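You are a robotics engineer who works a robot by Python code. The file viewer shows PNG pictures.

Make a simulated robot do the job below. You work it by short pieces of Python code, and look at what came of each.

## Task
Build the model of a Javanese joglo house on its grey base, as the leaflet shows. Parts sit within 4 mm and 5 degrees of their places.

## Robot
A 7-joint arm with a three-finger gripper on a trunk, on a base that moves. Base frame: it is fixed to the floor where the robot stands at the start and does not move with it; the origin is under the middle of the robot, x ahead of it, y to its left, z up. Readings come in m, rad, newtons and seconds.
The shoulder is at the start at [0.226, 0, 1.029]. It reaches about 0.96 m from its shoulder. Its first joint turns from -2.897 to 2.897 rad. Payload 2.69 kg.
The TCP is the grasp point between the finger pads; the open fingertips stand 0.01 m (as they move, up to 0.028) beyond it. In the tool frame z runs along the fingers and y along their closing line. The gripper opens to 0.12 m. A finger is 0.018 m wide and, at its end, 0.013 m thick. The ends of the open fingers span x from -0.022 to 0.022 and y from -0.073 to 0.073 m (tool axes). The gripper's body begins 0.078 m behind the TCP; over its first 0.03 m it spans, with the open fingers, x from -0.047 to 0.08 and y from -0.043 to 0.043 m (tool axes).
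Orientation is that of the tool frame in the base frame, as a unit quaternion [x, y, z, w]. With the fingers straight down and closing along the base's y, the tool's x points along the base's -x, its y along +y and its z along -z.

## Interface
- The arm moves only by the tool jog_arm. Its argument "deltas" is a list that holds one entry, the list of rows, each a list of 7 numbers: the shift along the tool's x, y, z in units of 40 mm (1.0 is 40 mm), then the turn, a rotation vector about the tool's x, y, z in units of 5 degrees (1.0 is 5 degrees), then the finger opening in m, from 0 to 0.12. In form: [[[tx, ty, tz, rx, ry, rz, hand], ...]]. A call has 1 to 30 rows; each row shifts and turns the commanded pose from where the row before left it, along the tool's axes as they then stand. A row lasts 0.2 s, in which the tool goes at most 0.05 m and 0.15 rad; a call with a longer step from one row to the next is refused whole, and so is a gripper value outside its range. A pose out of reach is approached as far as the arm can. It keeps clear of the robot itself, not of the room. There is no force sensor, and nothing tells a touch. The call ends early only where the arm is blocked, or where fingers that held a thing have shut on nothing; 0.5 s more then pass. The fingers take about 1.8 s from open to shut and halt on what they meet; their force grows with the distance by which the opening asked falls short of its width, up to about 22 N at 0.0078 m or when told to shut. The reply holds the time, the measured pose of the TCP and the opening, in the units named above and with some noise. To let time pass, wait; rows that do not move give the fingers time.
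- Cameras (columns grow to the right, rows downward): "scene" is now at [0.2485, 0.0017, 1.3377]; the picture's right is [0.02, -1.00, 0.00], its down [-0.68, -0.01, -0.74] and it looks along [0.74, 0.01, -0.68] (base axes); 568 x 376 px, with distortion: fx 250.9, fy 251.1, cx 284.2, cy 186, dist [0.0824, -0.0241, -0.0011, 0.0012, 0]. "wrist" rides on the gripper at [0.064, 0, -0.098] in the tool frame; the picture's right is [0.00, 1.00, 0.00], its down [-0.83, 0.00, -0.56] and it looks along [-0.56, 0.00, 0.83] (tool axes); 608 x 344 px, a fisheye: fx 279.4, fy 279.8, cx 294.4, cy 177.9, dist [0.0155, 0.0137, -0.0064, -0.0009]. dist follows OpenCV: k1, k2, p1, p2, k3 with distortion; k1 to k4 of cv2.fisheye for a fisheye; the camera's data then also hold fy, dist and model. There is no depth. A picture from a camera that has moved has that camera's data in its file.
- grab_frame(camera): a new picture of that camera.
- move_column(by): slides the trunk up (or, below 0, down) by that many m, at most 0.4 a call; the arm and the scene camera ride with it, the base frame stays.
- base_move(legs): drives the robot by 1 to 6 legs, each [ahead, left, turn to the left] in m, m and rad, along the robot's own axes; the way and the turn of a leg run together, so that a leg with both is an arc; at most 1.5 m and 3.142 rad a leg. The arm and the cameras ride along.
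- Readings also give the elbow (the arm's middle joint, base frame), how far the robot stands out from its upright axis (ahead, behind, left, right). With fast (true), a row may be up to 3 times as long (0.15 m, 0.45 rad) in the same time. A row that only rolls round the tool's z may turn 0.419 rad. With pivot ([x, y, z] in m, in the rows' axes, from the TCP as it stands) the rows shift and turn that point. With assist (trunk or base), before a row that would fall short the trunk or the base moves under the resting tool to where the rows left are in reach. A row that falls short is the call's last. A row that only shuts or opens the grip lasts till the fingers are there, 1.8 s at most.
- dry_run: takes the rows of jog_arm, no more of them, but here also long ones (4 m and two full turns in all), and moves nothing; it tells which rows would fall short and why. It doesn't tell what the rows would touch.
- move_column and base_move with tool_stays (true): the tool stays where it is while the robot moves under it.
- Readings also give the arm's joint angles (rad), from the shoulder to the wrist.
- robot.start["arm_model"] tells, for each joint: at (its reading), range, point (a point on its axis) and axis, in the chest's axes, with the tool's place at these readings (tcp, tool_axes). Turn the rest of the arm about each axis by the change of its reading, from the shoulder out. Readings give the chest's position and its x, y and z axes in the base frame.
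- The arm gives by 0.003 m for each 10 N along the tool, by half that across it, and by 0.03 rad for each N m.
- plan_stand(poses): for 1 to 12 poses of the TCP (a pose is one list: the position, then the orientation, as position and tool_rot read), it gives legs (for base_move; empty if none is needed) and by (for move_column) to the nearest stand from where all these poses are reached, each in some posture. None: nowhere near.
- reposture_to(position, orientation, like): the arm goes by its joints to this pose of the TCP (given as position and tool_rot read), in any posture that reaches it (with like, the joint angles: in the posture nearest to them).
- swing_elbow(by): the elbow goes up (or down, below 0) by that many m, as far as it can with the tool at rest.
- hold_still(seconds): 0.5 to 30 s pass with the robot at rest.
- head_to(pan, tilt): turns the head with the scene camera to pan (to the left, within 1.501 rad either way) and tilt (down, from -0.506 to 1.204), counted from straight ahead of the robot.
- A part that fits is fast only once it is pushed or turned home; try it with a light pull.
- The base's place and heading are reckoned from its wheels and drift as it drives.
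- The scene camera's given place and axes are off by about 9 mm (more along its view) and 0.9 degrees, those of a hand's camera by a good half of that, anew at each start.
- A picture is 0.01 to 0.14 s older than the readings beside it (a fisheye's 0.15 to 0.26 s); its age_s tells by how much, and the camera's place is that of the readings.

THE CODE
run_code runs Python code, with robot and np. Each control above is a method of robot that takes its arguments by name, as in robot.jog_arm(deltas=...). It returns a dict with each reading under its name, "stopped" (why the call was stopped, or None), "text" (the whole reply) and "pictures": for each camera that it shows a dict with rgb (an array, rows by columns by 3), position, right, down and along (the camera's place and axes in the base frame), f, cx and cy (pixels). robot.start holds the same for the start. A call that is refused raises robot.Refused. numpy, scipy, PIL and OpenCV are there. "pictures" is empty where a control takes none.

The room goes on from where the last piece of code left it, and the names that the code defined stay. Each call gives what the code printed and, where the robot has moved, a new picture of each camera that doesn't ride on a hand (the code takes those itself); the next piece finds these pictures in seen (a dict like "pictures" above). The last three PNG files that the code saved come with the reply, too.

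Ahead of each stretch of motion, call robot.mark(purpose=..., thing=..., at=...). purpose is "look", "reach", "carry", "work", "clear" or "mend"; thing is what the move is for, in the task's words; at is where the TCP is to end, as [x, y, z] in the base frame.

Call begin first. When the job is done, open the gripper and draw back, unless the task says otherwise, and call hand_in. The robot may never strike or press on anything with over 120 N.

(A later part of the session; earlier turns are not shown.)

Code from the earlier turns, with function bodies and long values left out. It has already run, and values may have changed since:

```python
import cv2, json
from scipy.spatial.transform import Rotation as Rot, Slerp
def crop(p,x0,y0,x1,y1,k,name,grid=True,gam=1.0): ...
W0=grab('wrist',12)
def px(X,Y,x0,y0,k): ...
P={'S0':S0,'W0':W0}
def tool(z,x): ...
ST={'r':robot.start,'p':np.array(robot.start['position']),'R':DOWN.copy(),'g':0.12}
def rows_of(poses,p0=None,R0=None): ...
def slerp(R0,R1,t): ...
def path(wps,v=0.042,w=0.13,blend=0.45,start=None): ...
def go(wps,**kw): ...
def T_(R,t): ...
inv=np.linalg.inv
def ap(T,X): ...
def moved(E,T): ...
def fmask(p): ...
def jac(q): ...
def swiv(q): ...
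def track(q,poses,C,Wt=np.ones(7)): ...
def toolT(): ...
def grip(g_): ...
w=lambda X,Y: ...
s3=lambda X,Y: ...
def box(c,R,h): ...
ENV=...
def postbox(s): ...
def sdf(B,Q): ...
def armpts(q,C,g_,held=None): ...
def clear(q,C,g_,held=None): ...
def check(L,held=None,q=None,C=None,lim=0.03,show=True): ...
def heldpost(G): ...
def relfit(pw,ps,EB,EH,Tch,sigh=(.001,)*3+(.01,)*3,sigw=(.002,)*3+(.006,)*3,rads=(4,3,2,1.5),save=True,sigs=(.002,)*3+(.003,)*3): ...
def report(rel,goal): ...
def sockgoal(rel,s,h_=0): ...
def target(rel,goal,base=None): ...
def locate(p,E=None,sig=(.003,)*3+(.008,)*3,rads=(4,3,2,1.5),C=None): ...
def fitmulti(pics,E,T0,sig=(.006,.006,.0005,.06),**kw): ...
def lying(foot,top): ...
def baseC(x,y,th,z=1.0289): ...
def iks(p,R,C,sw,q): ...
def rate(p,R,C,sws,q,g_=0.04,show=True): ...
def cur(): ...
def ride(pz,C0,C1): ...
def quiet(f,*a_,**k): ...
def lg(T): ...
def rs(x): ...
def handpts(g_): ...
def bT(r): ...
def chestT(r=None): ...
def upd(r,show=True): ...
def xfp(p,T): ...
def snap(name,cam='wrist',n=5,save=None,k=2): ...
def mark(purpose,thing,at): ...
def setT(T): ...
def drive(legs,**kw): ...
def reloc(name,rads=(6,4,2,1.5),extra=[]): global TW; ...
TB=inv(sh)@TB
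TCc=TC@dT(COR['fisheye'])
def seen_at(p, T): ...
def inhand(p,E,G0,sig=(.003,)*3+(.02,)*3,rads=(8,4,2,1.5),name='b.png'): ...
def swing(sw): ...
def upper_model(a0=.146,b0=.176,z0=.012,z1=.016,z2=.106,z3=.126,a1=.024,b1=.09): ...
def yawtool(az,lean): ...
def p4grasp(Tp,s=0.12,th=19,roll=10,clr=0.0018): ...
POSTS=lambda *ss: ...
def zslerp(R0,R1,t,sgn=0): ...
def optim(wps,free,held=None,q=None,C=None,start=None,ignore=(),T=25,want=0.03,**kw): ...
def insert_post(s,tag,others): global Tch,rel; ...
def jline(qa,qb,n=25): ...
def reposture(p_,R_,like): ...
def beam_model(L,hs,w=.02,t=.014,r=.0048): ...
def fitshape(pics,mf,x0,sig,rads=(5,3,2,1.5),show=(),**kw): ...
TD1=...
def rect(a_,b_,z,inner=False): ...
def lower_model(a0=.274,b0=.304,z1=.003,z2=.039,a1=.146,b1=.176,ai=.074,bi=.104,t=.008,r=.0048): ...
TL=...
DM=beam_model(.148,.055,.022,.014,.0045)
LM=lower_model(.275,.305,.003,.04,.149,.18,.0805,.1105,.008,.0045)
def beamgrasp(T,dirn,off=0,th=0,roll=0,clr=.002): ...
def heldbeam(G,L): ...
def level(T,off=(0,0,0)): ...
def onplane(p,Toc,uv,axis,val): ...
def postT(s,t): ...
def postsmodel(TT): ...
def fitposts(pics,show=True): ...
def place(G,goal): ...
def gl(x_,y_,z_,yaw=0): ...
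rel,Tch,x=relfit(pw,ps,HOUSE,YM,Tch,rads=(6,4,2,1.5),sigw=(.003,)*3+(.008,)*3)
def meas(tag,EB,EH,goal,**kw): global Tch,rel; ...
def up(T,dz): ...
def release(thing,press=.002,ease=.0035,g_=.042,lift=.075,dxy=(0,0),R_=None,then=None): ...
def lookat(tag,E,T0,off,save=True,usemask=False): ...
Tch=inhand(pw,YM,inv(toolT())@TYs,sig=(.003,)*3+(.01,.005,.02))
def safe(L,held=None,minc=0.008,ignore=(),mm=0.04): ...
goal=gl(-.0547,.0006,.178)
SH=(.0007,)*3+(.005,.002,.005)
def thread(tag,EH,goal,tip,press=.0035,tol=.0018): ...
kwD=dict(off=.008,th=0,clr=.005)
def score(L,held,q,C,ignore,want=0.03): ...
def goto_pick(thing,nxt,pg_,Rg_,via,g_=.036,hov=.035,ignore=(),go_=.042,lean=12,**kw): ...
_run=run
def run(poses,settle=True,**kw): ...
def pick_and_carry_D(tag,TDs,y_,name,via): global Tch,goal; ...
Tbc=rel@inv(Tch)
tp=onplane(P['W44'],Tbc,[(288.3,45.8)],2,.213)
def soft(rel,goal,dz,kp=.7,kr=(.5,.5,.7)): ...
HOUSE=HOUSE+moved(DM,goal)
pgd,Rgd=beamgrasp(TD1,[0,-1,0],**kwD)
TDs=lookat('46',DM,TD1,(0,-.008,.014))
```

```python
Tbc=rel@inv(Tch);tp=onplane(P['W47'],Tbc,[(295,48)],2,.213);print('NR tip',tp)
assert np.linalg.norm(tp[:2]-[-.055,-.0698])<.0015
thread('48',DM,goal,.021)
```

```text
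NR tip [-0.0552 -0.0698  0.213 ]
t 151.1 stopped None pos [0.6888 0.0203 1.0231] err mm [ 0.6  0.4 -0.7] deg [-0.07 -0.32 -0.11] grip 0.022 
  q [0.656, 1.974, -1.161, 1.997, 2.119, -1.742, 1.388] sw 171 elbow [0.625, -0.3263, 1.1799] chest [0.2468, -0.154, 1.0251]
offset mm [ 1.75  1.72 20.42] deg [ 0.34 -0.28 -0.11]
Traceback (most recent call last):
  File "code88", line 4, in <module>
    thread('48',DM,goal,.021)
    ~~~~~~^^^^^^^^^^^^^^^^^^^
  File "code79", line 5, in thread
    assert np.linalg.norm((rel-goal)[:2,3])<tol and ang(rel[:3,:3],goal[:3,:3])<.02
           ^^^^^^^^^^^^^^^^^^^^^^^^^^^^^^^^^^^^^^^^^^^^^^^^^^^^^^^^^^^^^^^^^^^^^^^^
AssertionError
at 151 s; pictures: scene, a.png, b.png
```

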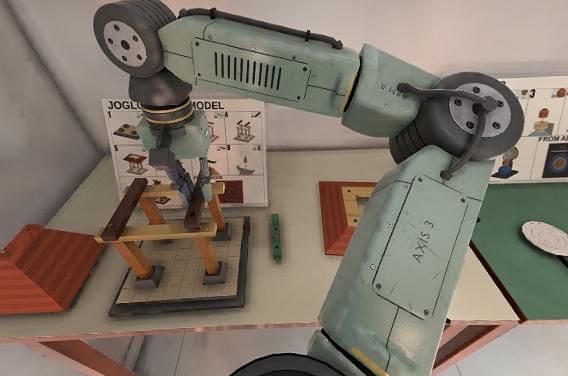

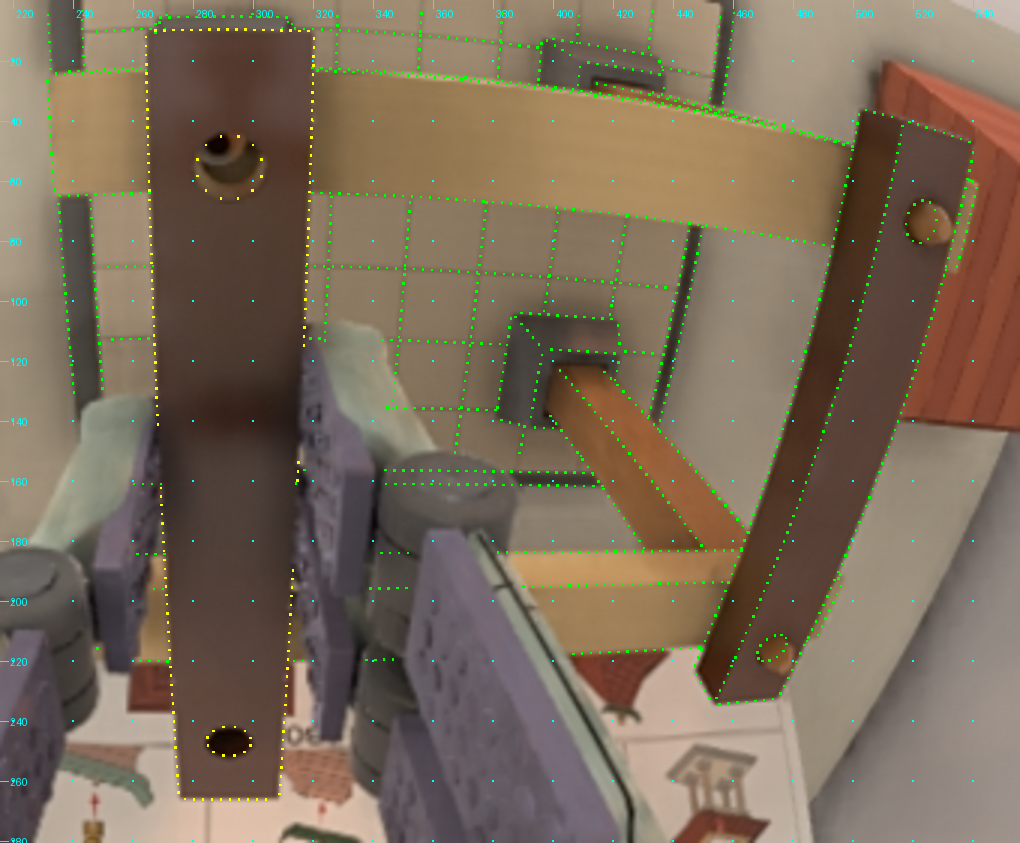

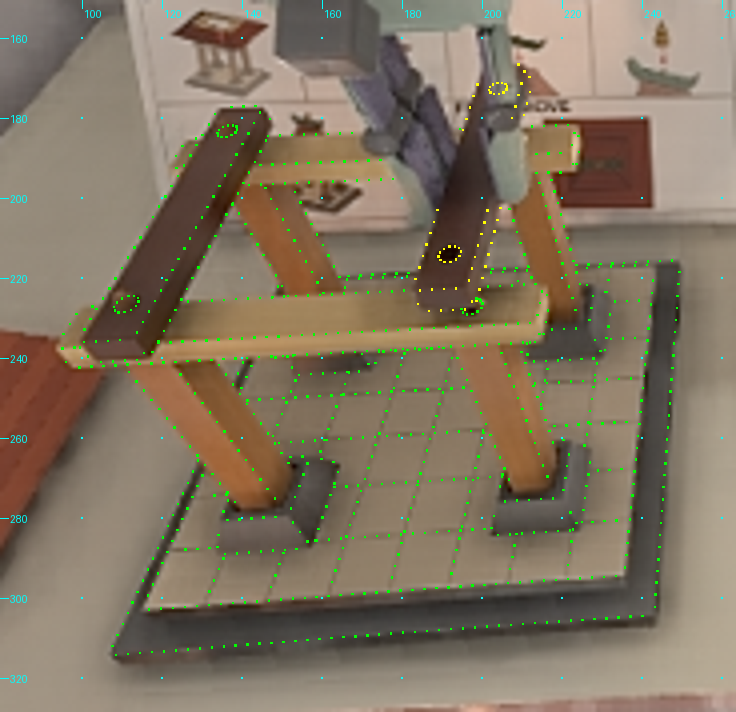

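```python
def run(poses,settle=2,**kw):
    poses=list(poses)
    if len(poses)>2 or settle>2: poses+=[poses[-1]]*min(settle,2)
    return _run(poses,**kw)
T0=Tch.copy();a1=soft(rel,goal,.0208,kp=.9);a2=soft(rel,goal,-.0035,kp=.8)
run([(a1[0],a1[1],0.0)]*2+path([a2],start=(a1[0],a1[1],0.0),v=.007),settle=0);meas('48b',HOUSE,DM,goal,sigh=SH);print('slip',lg(inv(T0)@Tch))
```

```text
t 152.8 stopped None pos [0.6878 0.0209 1.0023] err mm [0.8 2.4 2.4] deg [-0.12 -0.22 -0.07] grip 0.022 
  q [0.656, 1.946, -1.196, 2.032, 2.089, -1.719, 1.4] sw 171 elbow [0.6269, -0.3297, 1.1703] chest [0.2464, -0.1542, 1.0254]
n [1283, 179, 878, 50] med px 0.19
[[-0.0016  0.0005 -0.0021 -0.0002 -0.0002  0.0045]
 [-0.     -0.0008  0.0003  0.0018  0.      0.0001]
 [ 0.0005  0.0019 -0.      0.0012 -0.0003  0.0019]]
offset mm [-0.58  0.12  0.43] deg [-0.07  0.12 -0.05]
slip [-0.     -0.0008  0.0003  0.0018  0.      0.0001]
at 153 s; pictures: scene, a.png, b.png
```

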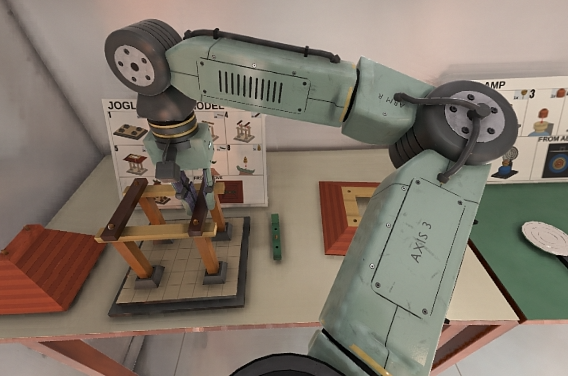

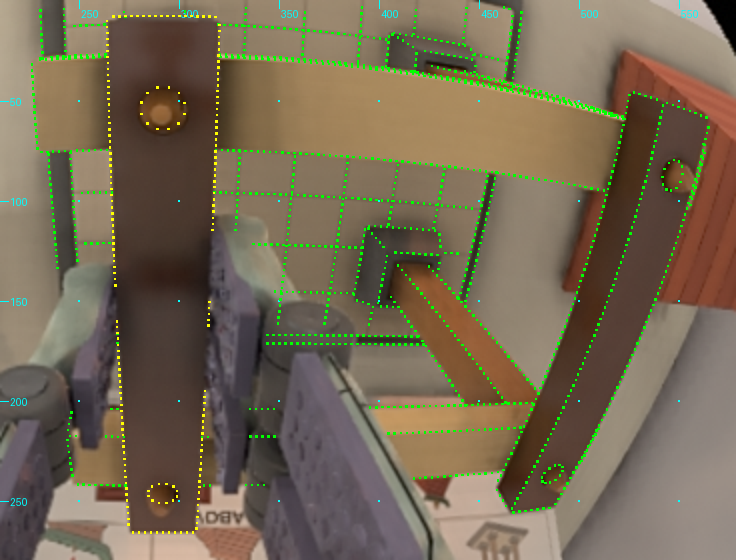

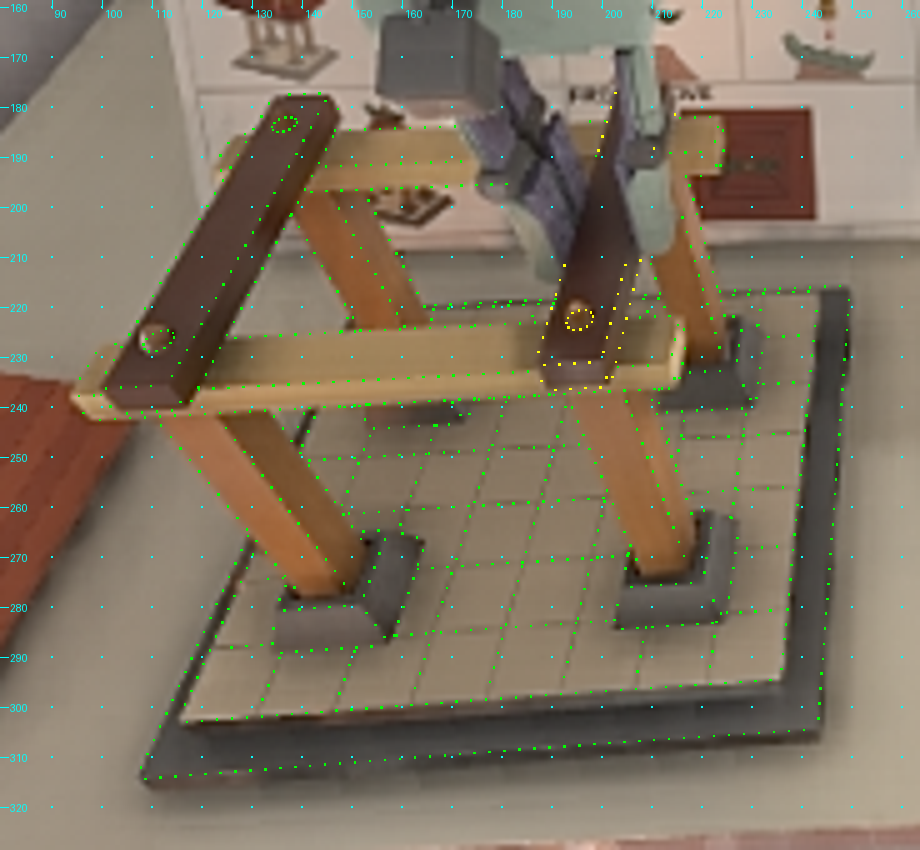

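```python
HOUSE=HOUSE+moved(DM,goal);ENV['DR']=box(ap(TB,[0,-.07,.199]),TB[:3,:3],[.074,.011,.007])
def lowgrasp(T): return ap(T,[0,-.002,.04+.010]),tool([0,0,-1],-T[:3,1])
pgl,Rgl=lowgrasp(TL)
goto_pick('second short beam','lower roof',pgl,Rgl,(0.78,-0.24,1.03),g_=.04,hov=.04,ignore=('DR/fing',),lean=10)
TLs=lookat('49',LM,TL,(0,0,.04),usemask=True);snap('S49','scene');
```

```text
rows 17 ikerr 0.0001 q [ 1.18  1.43 -1.23  1.58  1.43 -1.91 -1.22] swiv -160 margin [1.68 0.17 1.34 0.53 0.7  0.   1.61] maxdq 0.24 
    {'NR/fing': (21, 0), 'Y1/fing': (19, 0), 'DR/fing': (7, 0), 'low2/fing': (22, 16)}
t 153.7 stopped None pos [0.6874 0.0203 1.0037] err mm [0.4 1.8 0.3] deg [-0.12 -0.22 -0.07] grip 0.0423 
  q [0.656, 1.946, -1.192, 2.032, 2.091, -1.721, 1.4] sw 171 elbow [0.6269, -0.3297, 1.1703] chest [0.2468, -0.154, 1.0251]
t 157.4 stopped None pos [ 0.8459 -0.3899  0.8693] err mm [1.  1.7 1.5] deg [-0.08 -0.08  0.16] grip 0.0394 
  q [1.232, 1.637, -1.435, 1.576, 1.639, -1.707, -1.211] sw -177 elbow [0.4987, -0.4791, 1.0536] chest [0.2468, -0.154, 1.0253]
n [691] med px 0.27
d [-0.0008  0.0046  0.0007 -0.0009] sd [0.     0.     0.0001 0.0007]
n [739] med px 0.25
inhand [ 0.      0.     -0.     -0.0009 -0.0012  0.0001] [0.     0.0001 0.0001 0.0007 0.0006 0.0007]
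seen [ 0.8423 -0.3887  0.7757  0.      0.     -0.0137] moved [-0.0027  0.0009 -0.0021  0.      0.     -0.0023]
at 157 s; pictures: scene, a.png, b.png
```

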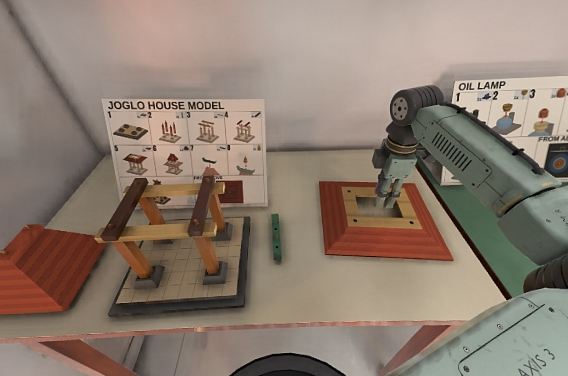

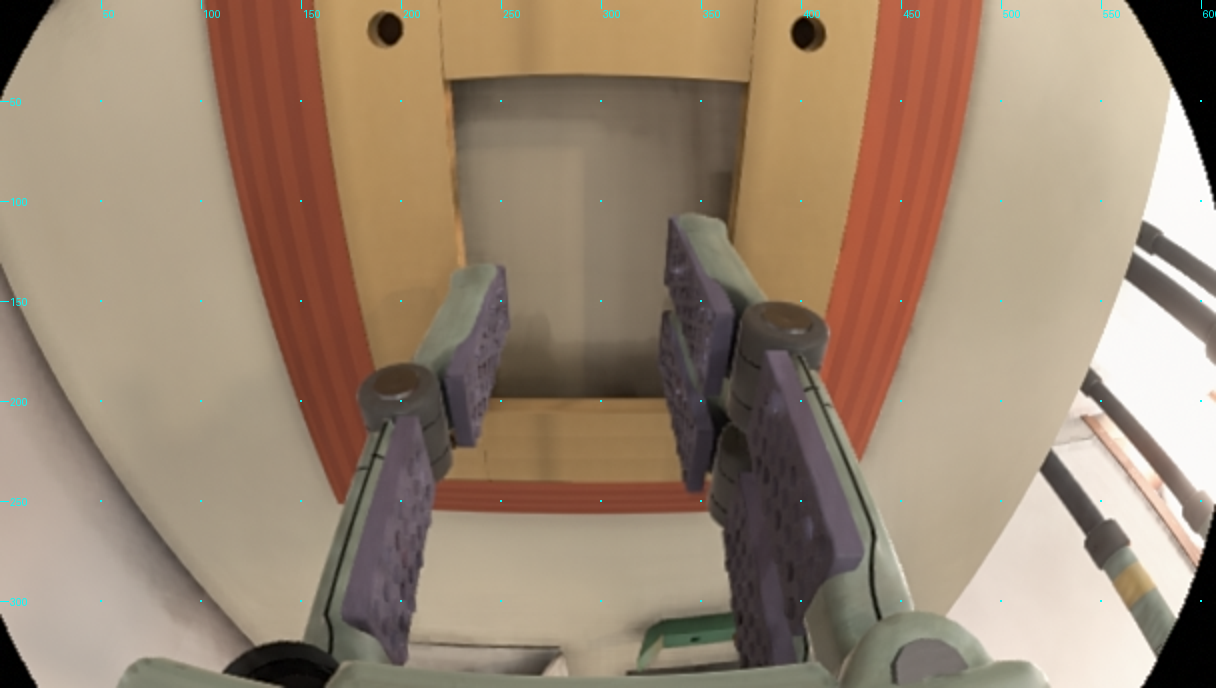

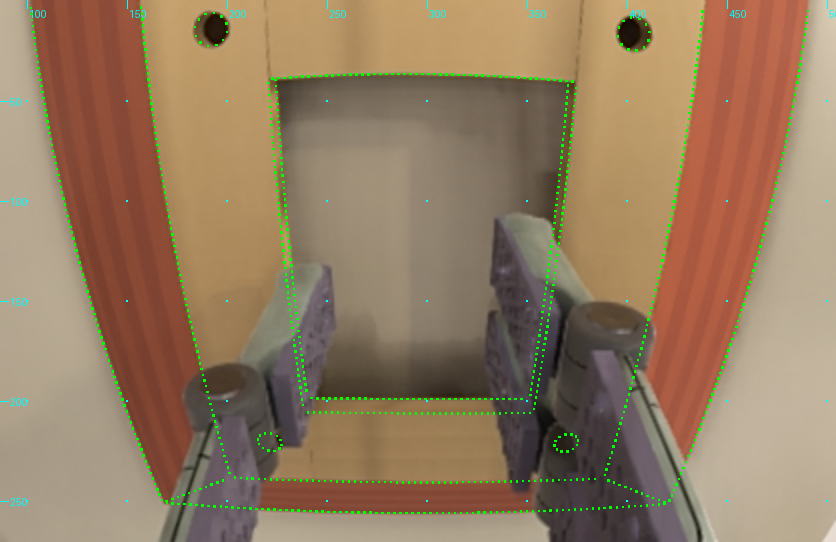

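```python
def fingermask(p):
    m=fmask(p).astype(np.uint8);g_=p['r']['gripper_width'];dx=(g_-.0394)*1330
    for u,v,r_ in[(200-dx,199,27),(392+dx,168,27)]:cv2.circle(m,(int(u),int(v)),r_,1,-1)
    cv2.fillPoly(m,[np.int32([(175-dx,199),(228-dx,199),(228-dx,245),(185,344),(135,344)]),np.int32([(352+dx,168),(417+dx,168),(465,344),(360,344)])],1);m[322:]=1;p['mask']=m>0
for k in['W49','W43']:fingermask(P[k])
_,lp=fitshape(['W49','W43','S46','S14','W2'],lower_model,[.8445,-.386,-.012,.275,.305,.003,.04,.149,.18,.0805,.1105,.008,.0045],[.005,.005,.05]+[.002]*8+[.002,.001],rads=(4,3,2,1.5));LM=lower_model(*lp)
pgl,Rgl=lowgrasp(TLs)
go([(pgl,Rgl,.045)],v=.018);r=grip(0.072)
pw=snap('W50',save='a.png');fingermask(pw)
```

```text
n [623, 490, 115, 411, 389] med px 0.16
[ 0.8432 -0.3873 -0.0105  0.2736  0.3057  0.0042  0.0405  0.1496  0.1798  0.0803  0.1102  0.0081  0.0048] 
 [0.0008 0.0008 0.0014 0.0003 0.0005 0.0008 0.0007 0.0002 0.0003 0.0001 0.0002 0.0001 0.0001]
t 158.9 stopped None pos [ 0.8441 -0.3895  0.828 ] err mm [1.9 1.2 2.3] deg [-0.08 -0.08  0.29] grip 0.0436 
  q [1.246, 1.6, -1.497, 1.606, 1.6, -1.644, -1.203] sw -178 elbow [0.4954, -0.4826, 1.0381] chest [0.2476, -0.1533, 1.0231]
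t 159.9 stopped None pos [ 0.8429 -0.3901  0.8278] err mm [0.7 0.6 2.1] deg [-0.08  0.08 -0.36] grip 0.0714 
  q [1.246, 1.599, -1.497, 1.604, 1.6, -1.644, -1.196] sw -178 elbow [0.4947, -0.483, 1.0349] chest [0.2477, -0.1534, 1.023]
at 160 s; pictures: scene, a.png
```

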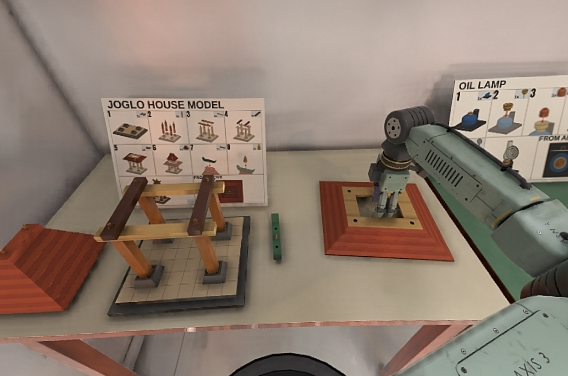

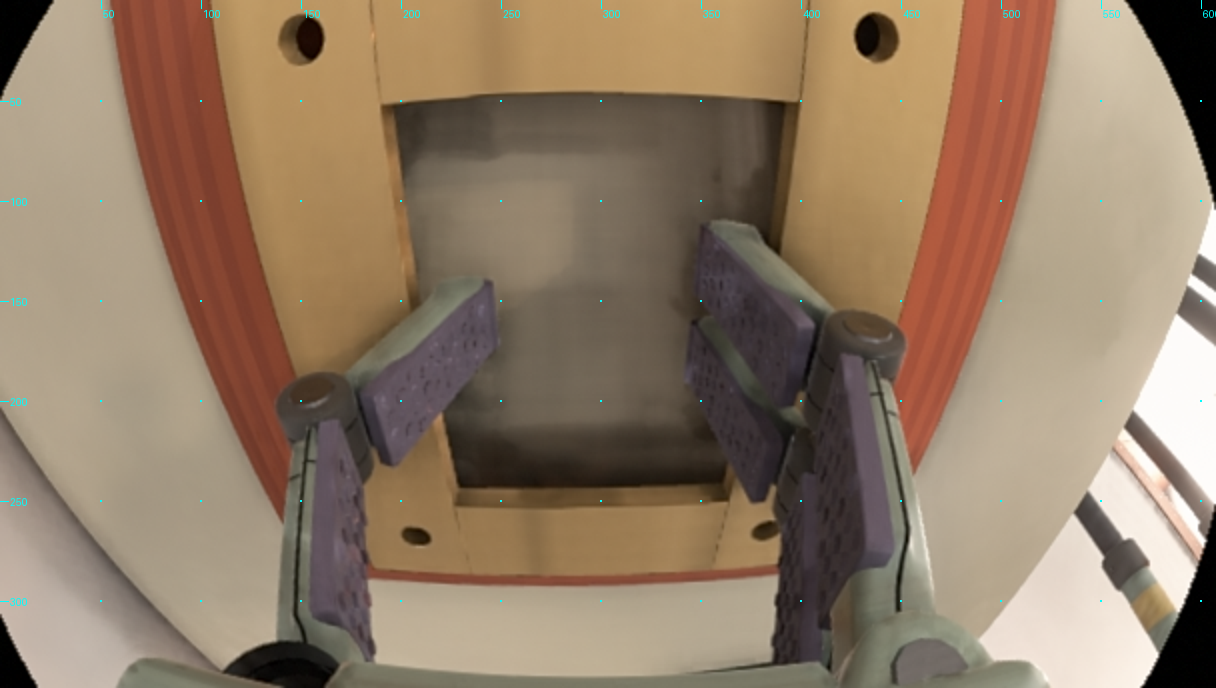

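```python
crop(P['W49'],160,90,440,270,5,'a.png',gam=.7);crop(P['W50'],120,90,470,280,4,'b.png',gam=.7);crop(P['S37'],215,150,285,225,14,'c.png',gam=.9)
```

```text
at 160 s; pictures: a.png, b.png, c.png
```

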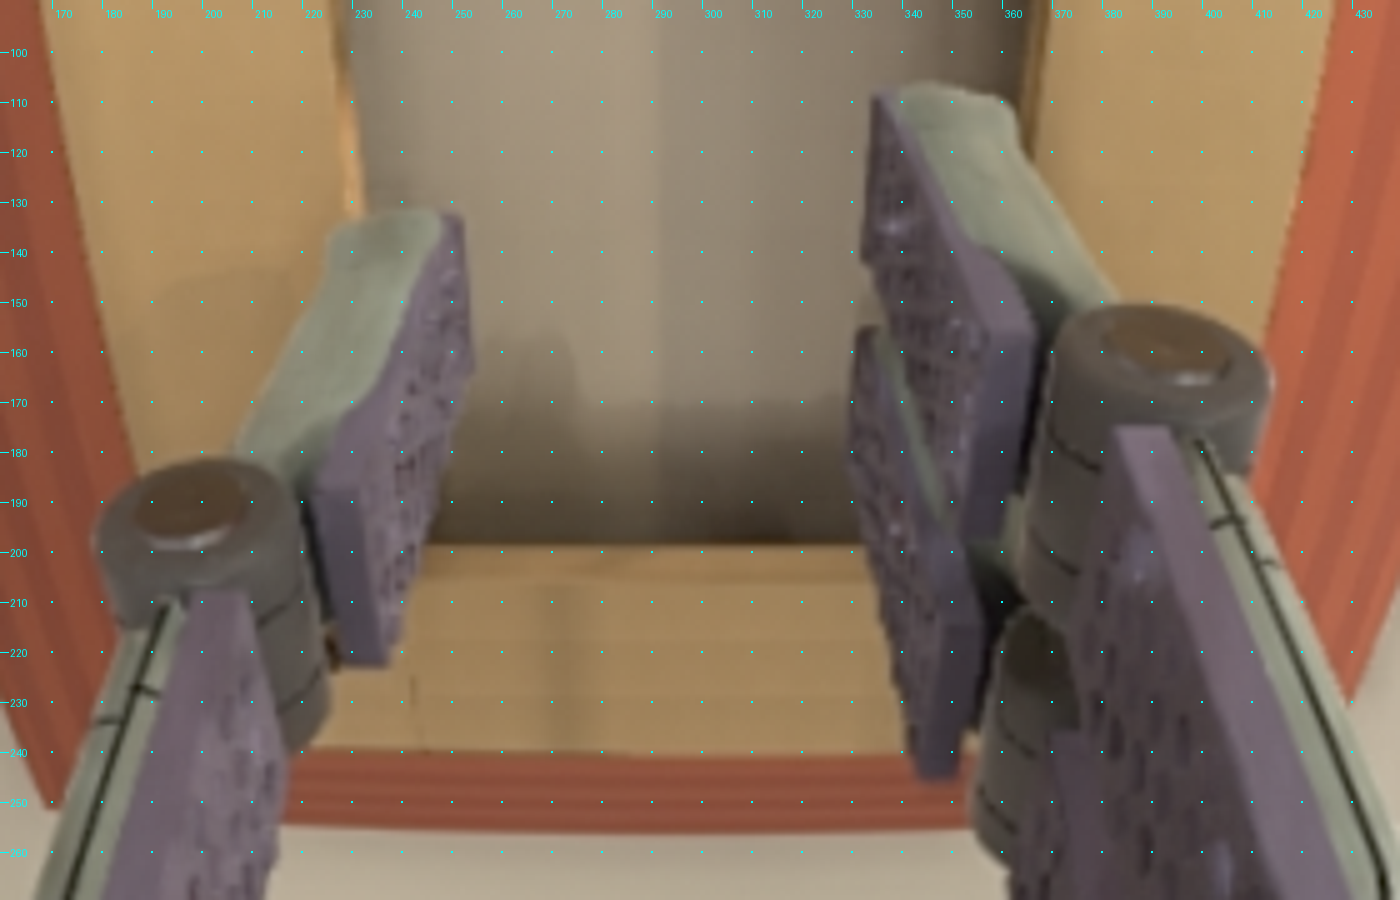

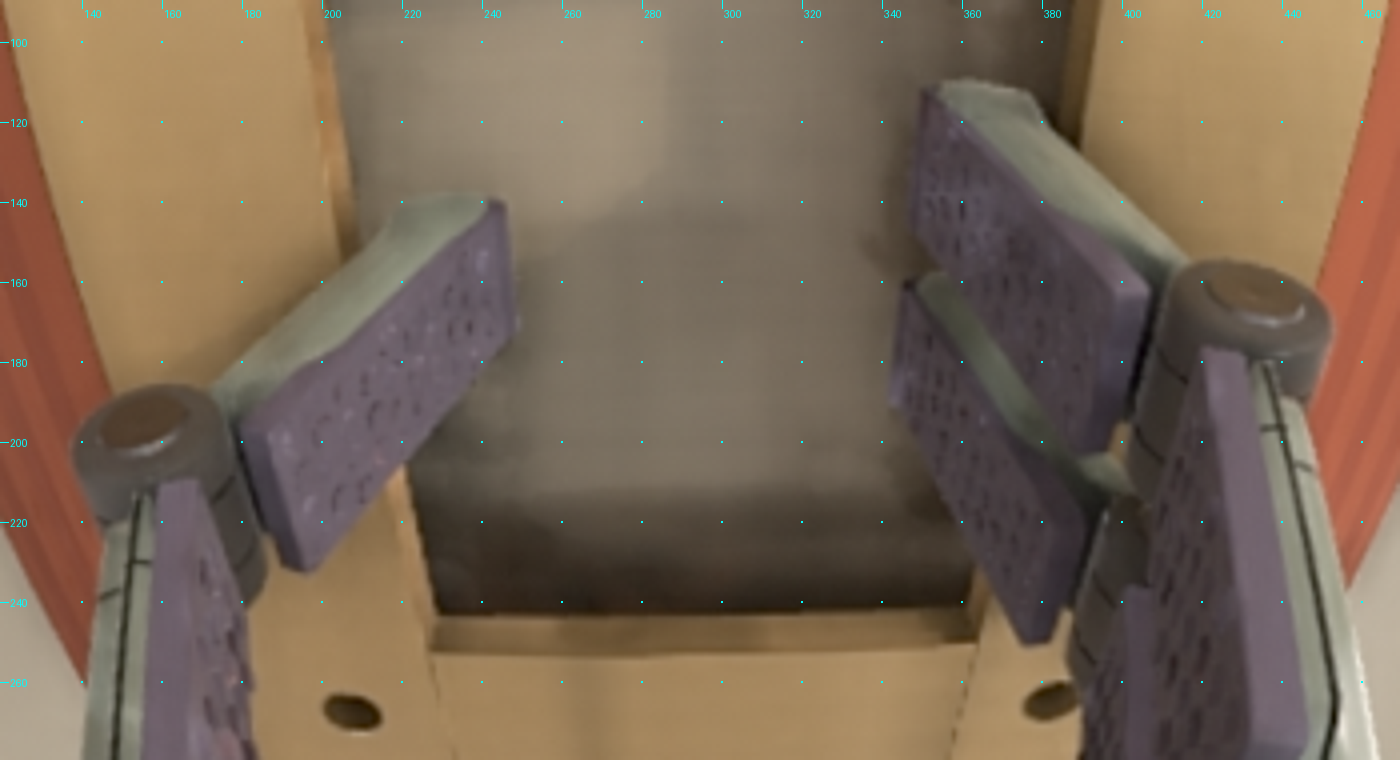

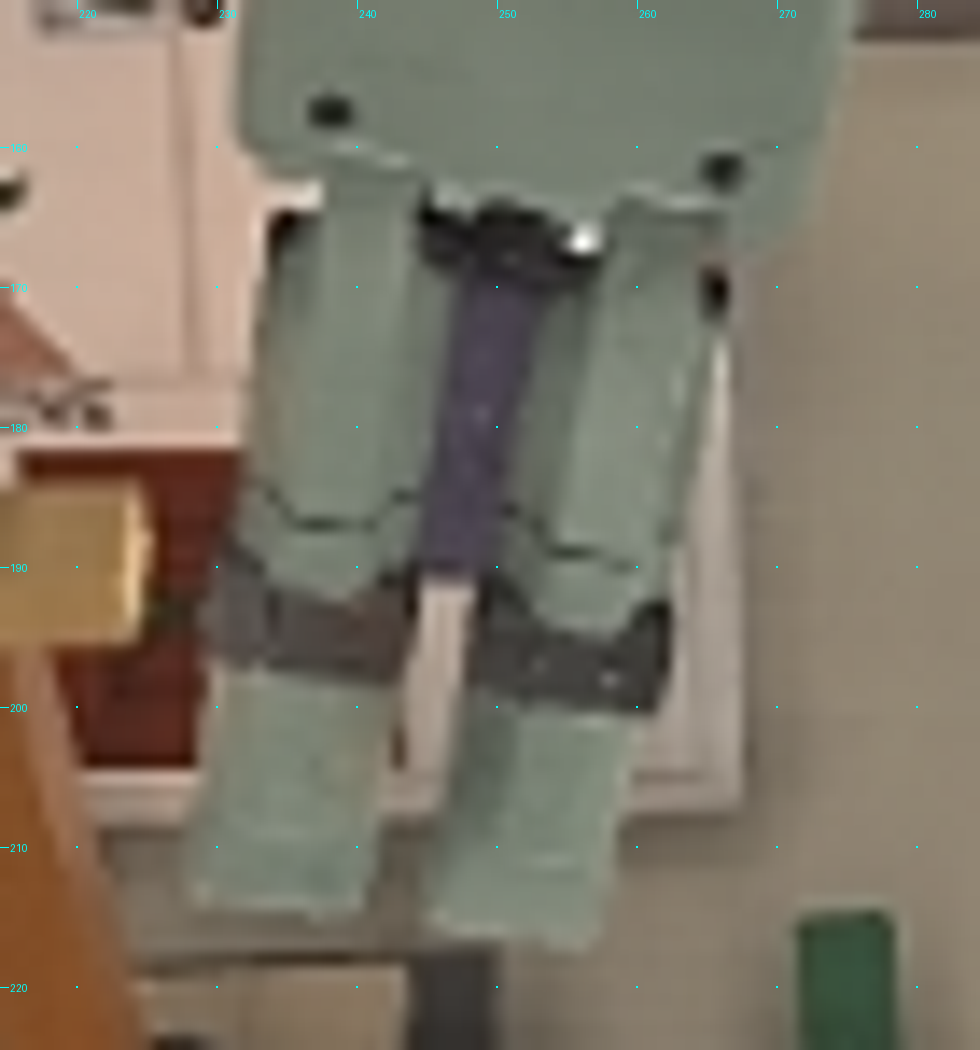

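```python
k1=lambda X,Y:px(X,Y,160,90,5);k2=lambda X,Y:px(X,Y,120,90,4)
for nm,Tc in[('old',TCc),('shift',T_(np.eye(3),[.0008,0,0])@TCc)]:
    print(nm)
    for lab,uv,x_ in[('T knuckle',k1(193,503),.0105),('T kn outer',k1(92,535),.009),('T kn inner',k1(298,515),.009),('T pad top',k1(333,485),.009),('T pad tip',k1(463,216),.009),('T pad top far',k1(388,665),-.009),('T pad tip far',k1(474,372),-.009),('T back tip',k1(328,235),.008),
        ('A knuckle',k1(1165,346),.0235),('A kn outer',k1(1272,385),.022),('A pad top',k1(985,328),.022),('A pad tip',k1(874,92),.022),('A back tip',k1(1008,100),.021),
        ('2 T knuckle',k2(145,420),.0105),('2 T pad top',k2(268,428),.009),('2 T pad tip',k2(505,201),.009),('2 A knuckle',k2(1252,292),.0235),('2 A pad top',k2(1112,293),.022),('2 A pad tip',k2(921,88),.022)]:
        print('  ',lab,onplane(W0,Tc,[uv],0,x_))
Tch=inhand(P['W50'],LM,inv(toolT())@TLs,rads=(6,3,2,1.5));print(TCc@Tch)
```

```text
old
   T knuckle [ 0.0105 -0.0321 -0.0227]
   T kn outer [ 0.009  -0.0395 -0.0245]
   T kn inner [ 0.009  -0.025  -0.0219]
   T pad top [ 0.009  -0.0232 -0.0183]
   T pad tip [ 0.009  -0.0196  0.0267]
   T pad top far [-0.009  -0.0215 -0.0175]
   T pad tip far [-0.009  -0.0198  0.0271]
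   T back tip [ 0.008  -0.0329  0.0249]
   A knuckle [ 0.0235  0.0319 -0.0234]
   A kn outer [ 0.022   0.039  -0.0255]
   A pad top [ 0.022   0.0211 -0.0188]
   A pad tip [0.022  0.0196 0.0265]
   A back tip [0.021  0.033  0.0284]
   2 T knuckle [ 0.0105 -0.0475 -0.0256]
   2 T pad top [ 0.009  -0.0363 -0.0244]
   2 T pad tip [ 0.009  -0.0216  0.0189]
   2 A knuckle [ 0.0235  0.0455 -0.0253]
   2 A pad top [ 0.022   0.0339 -0.0233]
   2 A pad tip [0.022  0.0262 0.0222]
shift
   T knuckle [ 0.0105 -0.0326 -0.0216]
   T kn outer [ 0.009  -0.0401 -0.0235]
   T kn inner [ 0.009  -0.0253 -0.0208]
   T pad top [ 0.009  -0.0235 -0.0172]
   T pad tip [ 0.009  -0.0199  0.0284]
   T pad top far [-0.009  -0.0217 -0.0166]
   T pad tip far [-0.009  -0.02    0.0284]
   T back tip [ 0.008  -0.0334  0.0266]
   A knuckle [ 0.0235  0.0325 -0.022 ]
   A kn outer [ 0.022   0.0397 -0.0242]
   A pad top [ 0.022   0.0215 -0.0173]
   A pad tip [0.022  0.02   0.0288]
   A back tip [0.021  0.0336 0.0306]
   2 T knuckle [ 0.0105 -0.0482 -0.0246]
   2 T pad top [ 0.009  -0.0368 -0.0234]
   2 T pad tip [ 0.009  -0.0219  0.0205]
   2 A knuckle [ 0.0235  0.0464 -0.0239]
   2 A pad top [ 0.022   0.0345 -0.022 ]
   2 A pad tip [0.022  0.0267 0.0244]
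n [903] med px 0.24
inhand [-0.0009  0.0002  0.0009 -0.0004 -0.0159  0.0068] [0.     0.     0.     0.0004 0.0005 0.0005]
[[-0.0068 -1.     -0.0003 -0.0022]
 [-0.9999  0.0068  0.0159  0.0009]
 [-0.0159  0.0004 -0.9999  0.0491]
 [ 0.      0.      0.      1.    ]]
at 160 s; pictures: b.png
```

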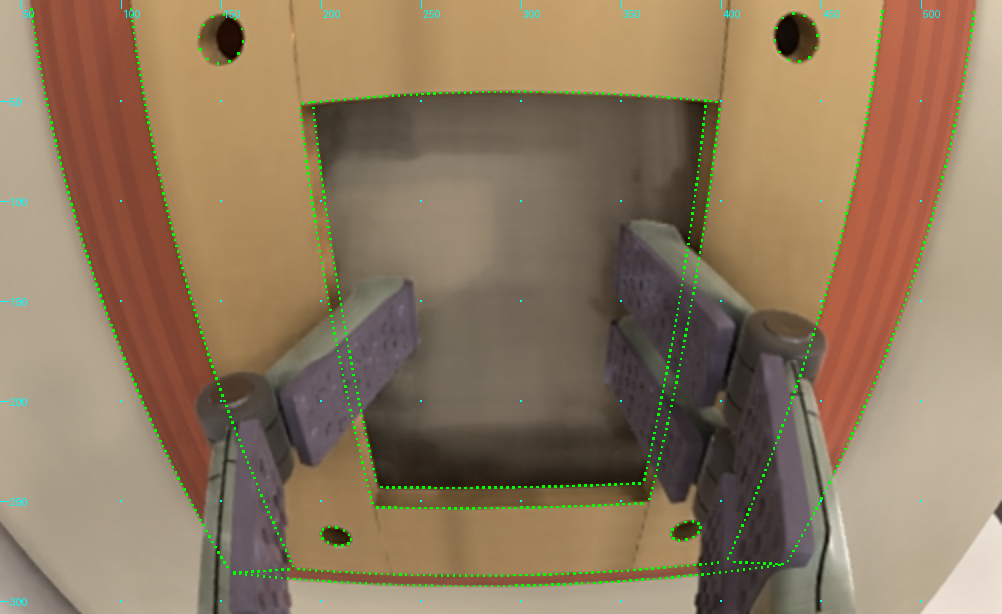

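```python
mark('reach','lower roof, deeper inside grip',pgl-[0,0,.018])
grip(0.047);go([(pgl-[0,0,.018],Rgl,.047)],v=.012);r=grip(0.062);r=robot.hold_still(seconds=.5);upd(r)
pw=snap('W51',save='a.png');Tch=inhand(pw,LM,inv(toolT())@TLs,rads=(6,3,2,1.5));print(TCc@Tch);crop(pw,120,90,470,280,4,'c.png',gam=.7)
```

```text
t 160.9 stopped None pos [ 0.8417 -0.3895  0.8282] err mm [-0.5  1.2  2.5] deg [-0.16  0.    0.05] grip 0.0463 
  q [1.246, 1.599, -1.496, 1.607, 1.6, -1.646, -1.197] sw -178 elbow [0.4972, -0.4827, 1.0337] chest [0.2475, -0.1533, 1.0231]
t 162.2 stopped None pos [ 0.8426 -0.39    0.8117] err mm [0.4 0.7 4. ] deg [-0.08 -0.24  0.13] grip 0.046 
  q [1.248, 1.573, -1.513, 1.611, 1.573, -1.627, -1.199] sw -178 elbow [0.4936, -0.4826, 1.0268] chest [0.2474, -0.1533, 1.0231]
t 167.4 stopped None pos [ 0.8431 -0.3886  0.8112] err mm [0.9 2.1 3.5] deg [-0.08 -0.08 -0.03] grip 0.052 
  q [1.246, 1.573, -1.515, 1.611, 1.573, -1.627, -1.197] sw -178 elbow [0.4936, -0.4826, 1.0268] chest [0.2476, -0.1533, 1.0231]
t 168.0 stopped None pos [ 0.8431 -0.3885  0.8112] err mm [0.9 2.2 3.5] deg [-0.08 -0.08 -0.03] grip 0.052 
  q [1.246, 1.573, -1.515, 1.611, 1.573, -1.627, -1.197] sw -178 elbow [0.4936, -0.4826, 1.0268] chest [0.2476, -0.1533, 1.0231]
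n [905] med px 0.31
inhand [-0.001  -0.0001 -0.0011  0.0001  0.0009 -0.0024] [0.     0.     0.     0.0005 0.0006 0.0005]
[[ 0.0024 -1.      0.0001 -0.0019]
 [-1.     -0.0024 -0.0009  0.001 ]
 [ 0.0009 -0.0001 -1.      0.0331]
 [ 0.      0.      0.      1.    ]]
at 169 s; pictures: scene, a.png, b.png, c.png
```

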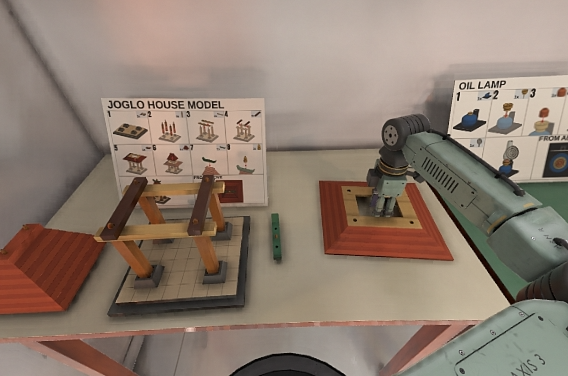

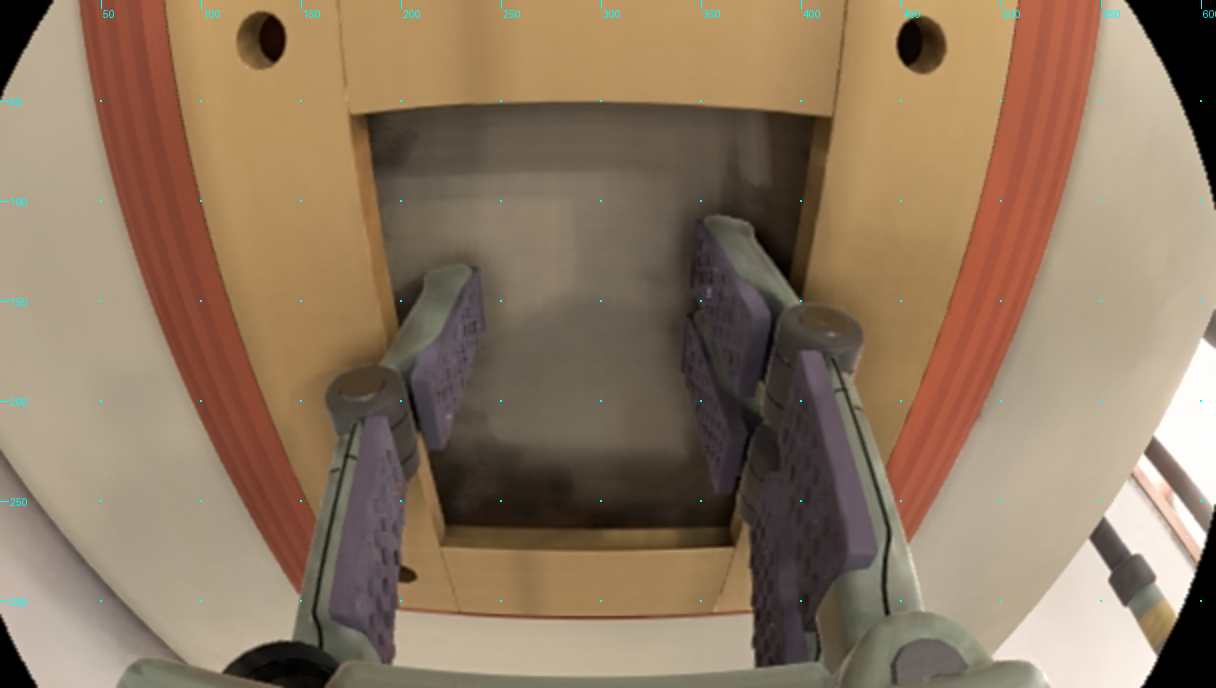

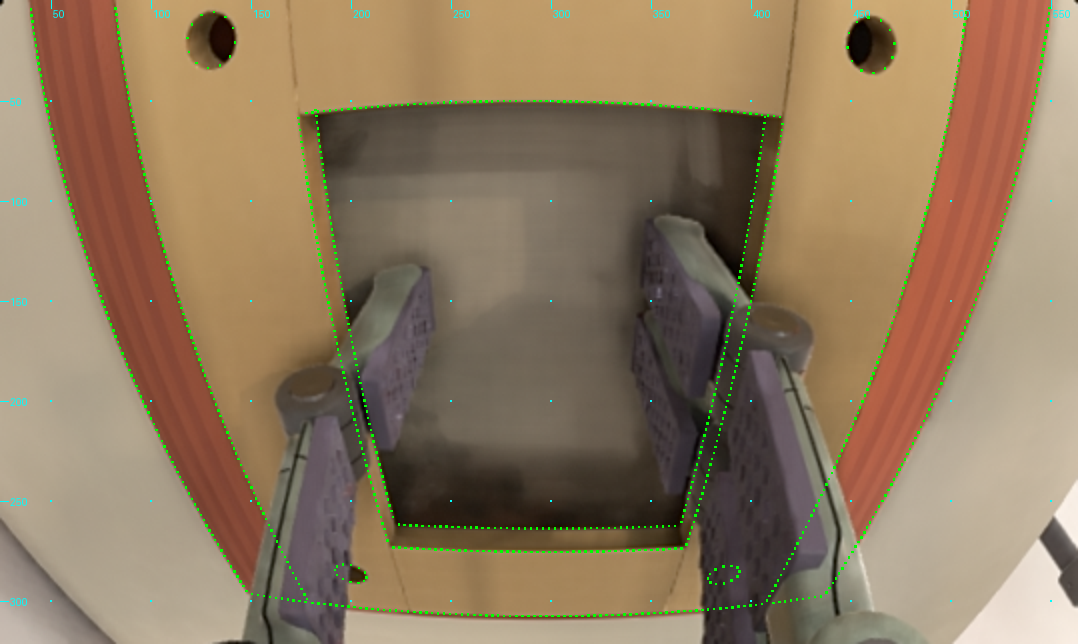

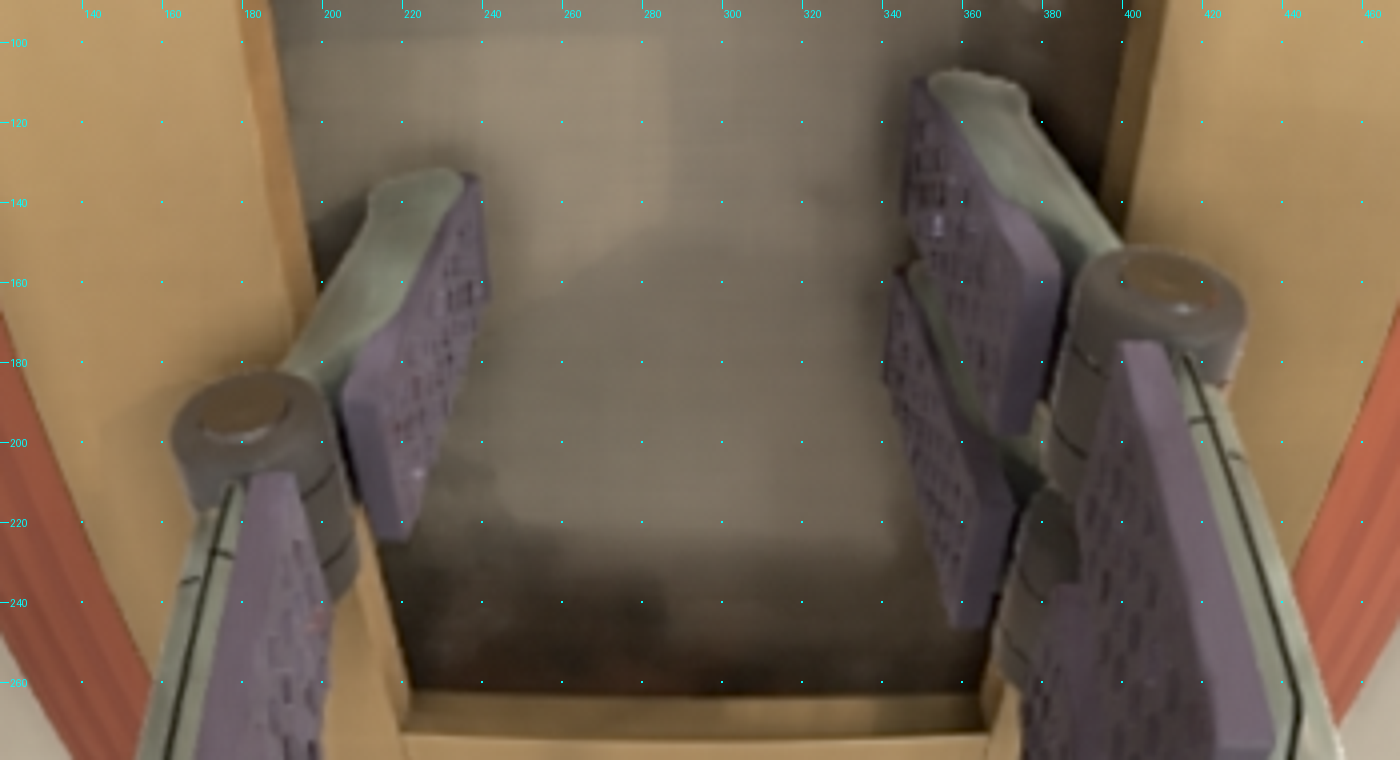

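```python
goal=gl(0,.0003,.206-(lp[3]-lp[8]));pp,Rp=place(TCc@Tch,goal);mark('carry','lower roof onto the four pins',pp)
T0=Tch.copy();r=go([(ST['p']+[0,0,.017],None,None)],v=.008)
pw=snap('W52',save='a.png');Tch=inhand(pw,LM,TCc@Tch,sig=(.01,)*3+(.03,)*3,rads=(10,6,3,2,1.5));print(TCc@Tch)
```

```text
t 170.0 stopped None pos [ 0.8439 -0.3888  0.8255] err mm [1.7 1.9 0.8] deg [-0.08 -0.08 -0.03] grip 0.052 
  q [1.248, 1.588, -1.491, 1.609, 1.588, -1.649, -1.197] sw -178 elbow [0.494, -0.4846, 1.0309] chest [0.2477, -0.1534, 1.023]
n [888] med px 0.28
inhand [-0.0001  0.      0.      0.0011  0.0003  0.0005] [0.     0.     0.     0.0005 0.0005 0.0005]
[[ 0.002  -1.      0.0013 -0.0019]
 [-1.     -0.002  -0.0011  0.001 ]
 [ 0.0011 -0.0013 -1.      0.0331]
 [ 0.      0.      0.      1.    ]]
at 171 s; pictures: scene, a.png, b.png
```

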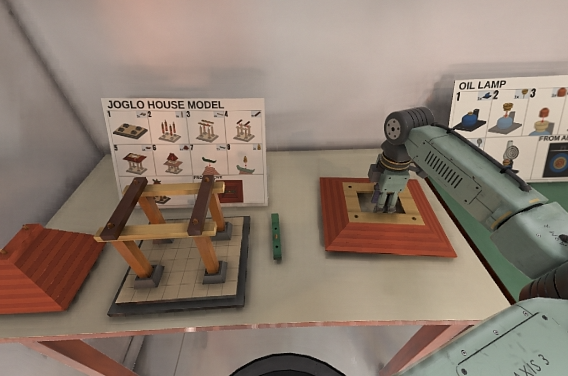

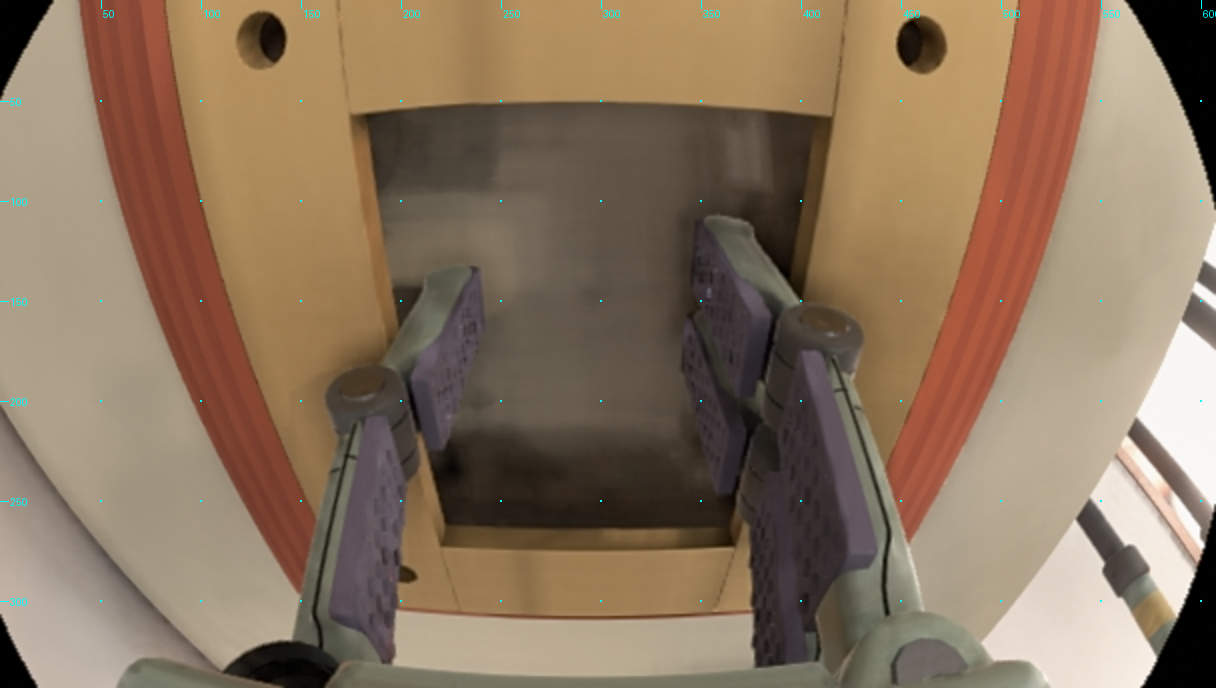

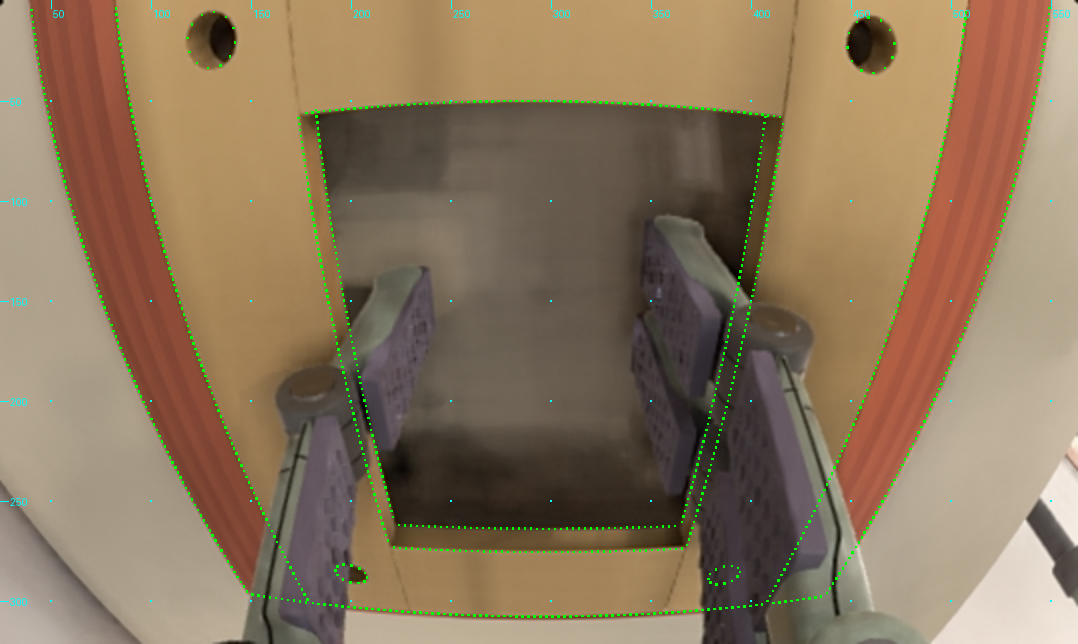

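```python
GL=TCc@Tch
def ringpts(a_,b_,z_,n=7): return [(x_,y_,z_) for x_ in np.linspace(-a_/2,a_/2,n) for y_ in(-b_/2,b_/2)]+[(x_,y_,z_) for x_ in(-a_/2,a_/2) for y_ in np.linspace(-b_/2,b_/2,n)]
HL=[(*ap(GL,q_),.004,'held') for q_ in ringpts(.27,.30,.003,21)+ringpts(.21,.24,.021,11)]
def selfclear(L,held,dq2=0):
    Q=track(ST['r']['joint angles'],L,chestT());o=[]
    for qq,l in zip(Q,L):
        q_=qq[:7]
        if dq2: q_=iks(l[0],l[1],chestT(),swiv(q_)+dq2,q_)
        A,r_,N=armpts(q_,chestT(),l[2],held);N=np.array(N);h_=N=='held';a_=np.isin(N,['upper','elbow','fore','shoulder']);o.append((np.linalg.norm(A[h_][:,None]-A[a_][None],axis=2)-r_[a_]-r_[h_][:,None]).min())
    print('self mm',np.round(np.array(o)*1e3).astype(int))
pp,Rp=place(GL,up(goal,.02))
L=path([((0.83,-0.39,1.0),ST['R'],None),((0.76,-0.24,1.065),slerp(ST['R'],Rp,.5),None),(pp+[0,-.005,.055],Rp,None),(pp,Rp,None)],v=.03,blend=.4);check(L,HL,lim=.06);selfclear(L,HL);selfclear(L,HL,15)
print(robot.dry_run(deltas=[rows_of(L[:30])])['text'])
```

```text
rows 26 ikerr 0.0001 q [ 0.51  2.14 -1.35  1.92  2.17 -1.57 -0.18] swiv 158 margin [1.61 0.   1.09 0.64 0.62 0.11 1.79] maxdq 0.09 
    {'table/fing': (31, 0), 'table/held': (23, 0), 'low/fing': (20, 0), 'low/held': (12, 0), 'low2/fing': (-10, 0), 'low2/held': (0, 0), 'low1/fing': (6, 0), 'low1/held': (2, 0), 'Y1/held': (26, 25), 'FR/held': (36, 25), 'NR/held': (36, 25), 'Y2/held': (26, 25), 'DR/held': (28, 25), 'FR/fing': (38, 21), 'FL/held': (33, 20), 'NL/held': (33, 20), 'NR/fing': (37, 24), 'Y2/fing': (9, 25), 'Y1/fing': (10, 25), 'DL/held': (28, 25), 'DR/fing': (35, 25), 'NL/fing': (40, 25), 'DL/fing': (39, 25), 'FL/fing': (53, 25)}
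self mm [189 184 178 172 166 159 152 147 142 132 124 120 119 122 123 118 116 114 114 116 118 123 129 137 140 142]
self mm [156 151 143 136 129 121 112 101  87  74  63  58  58  63  72  72  74  75  80  83  89  98 106 119 128 133]
every row is in reach
at 173 s; pictures: scene
```

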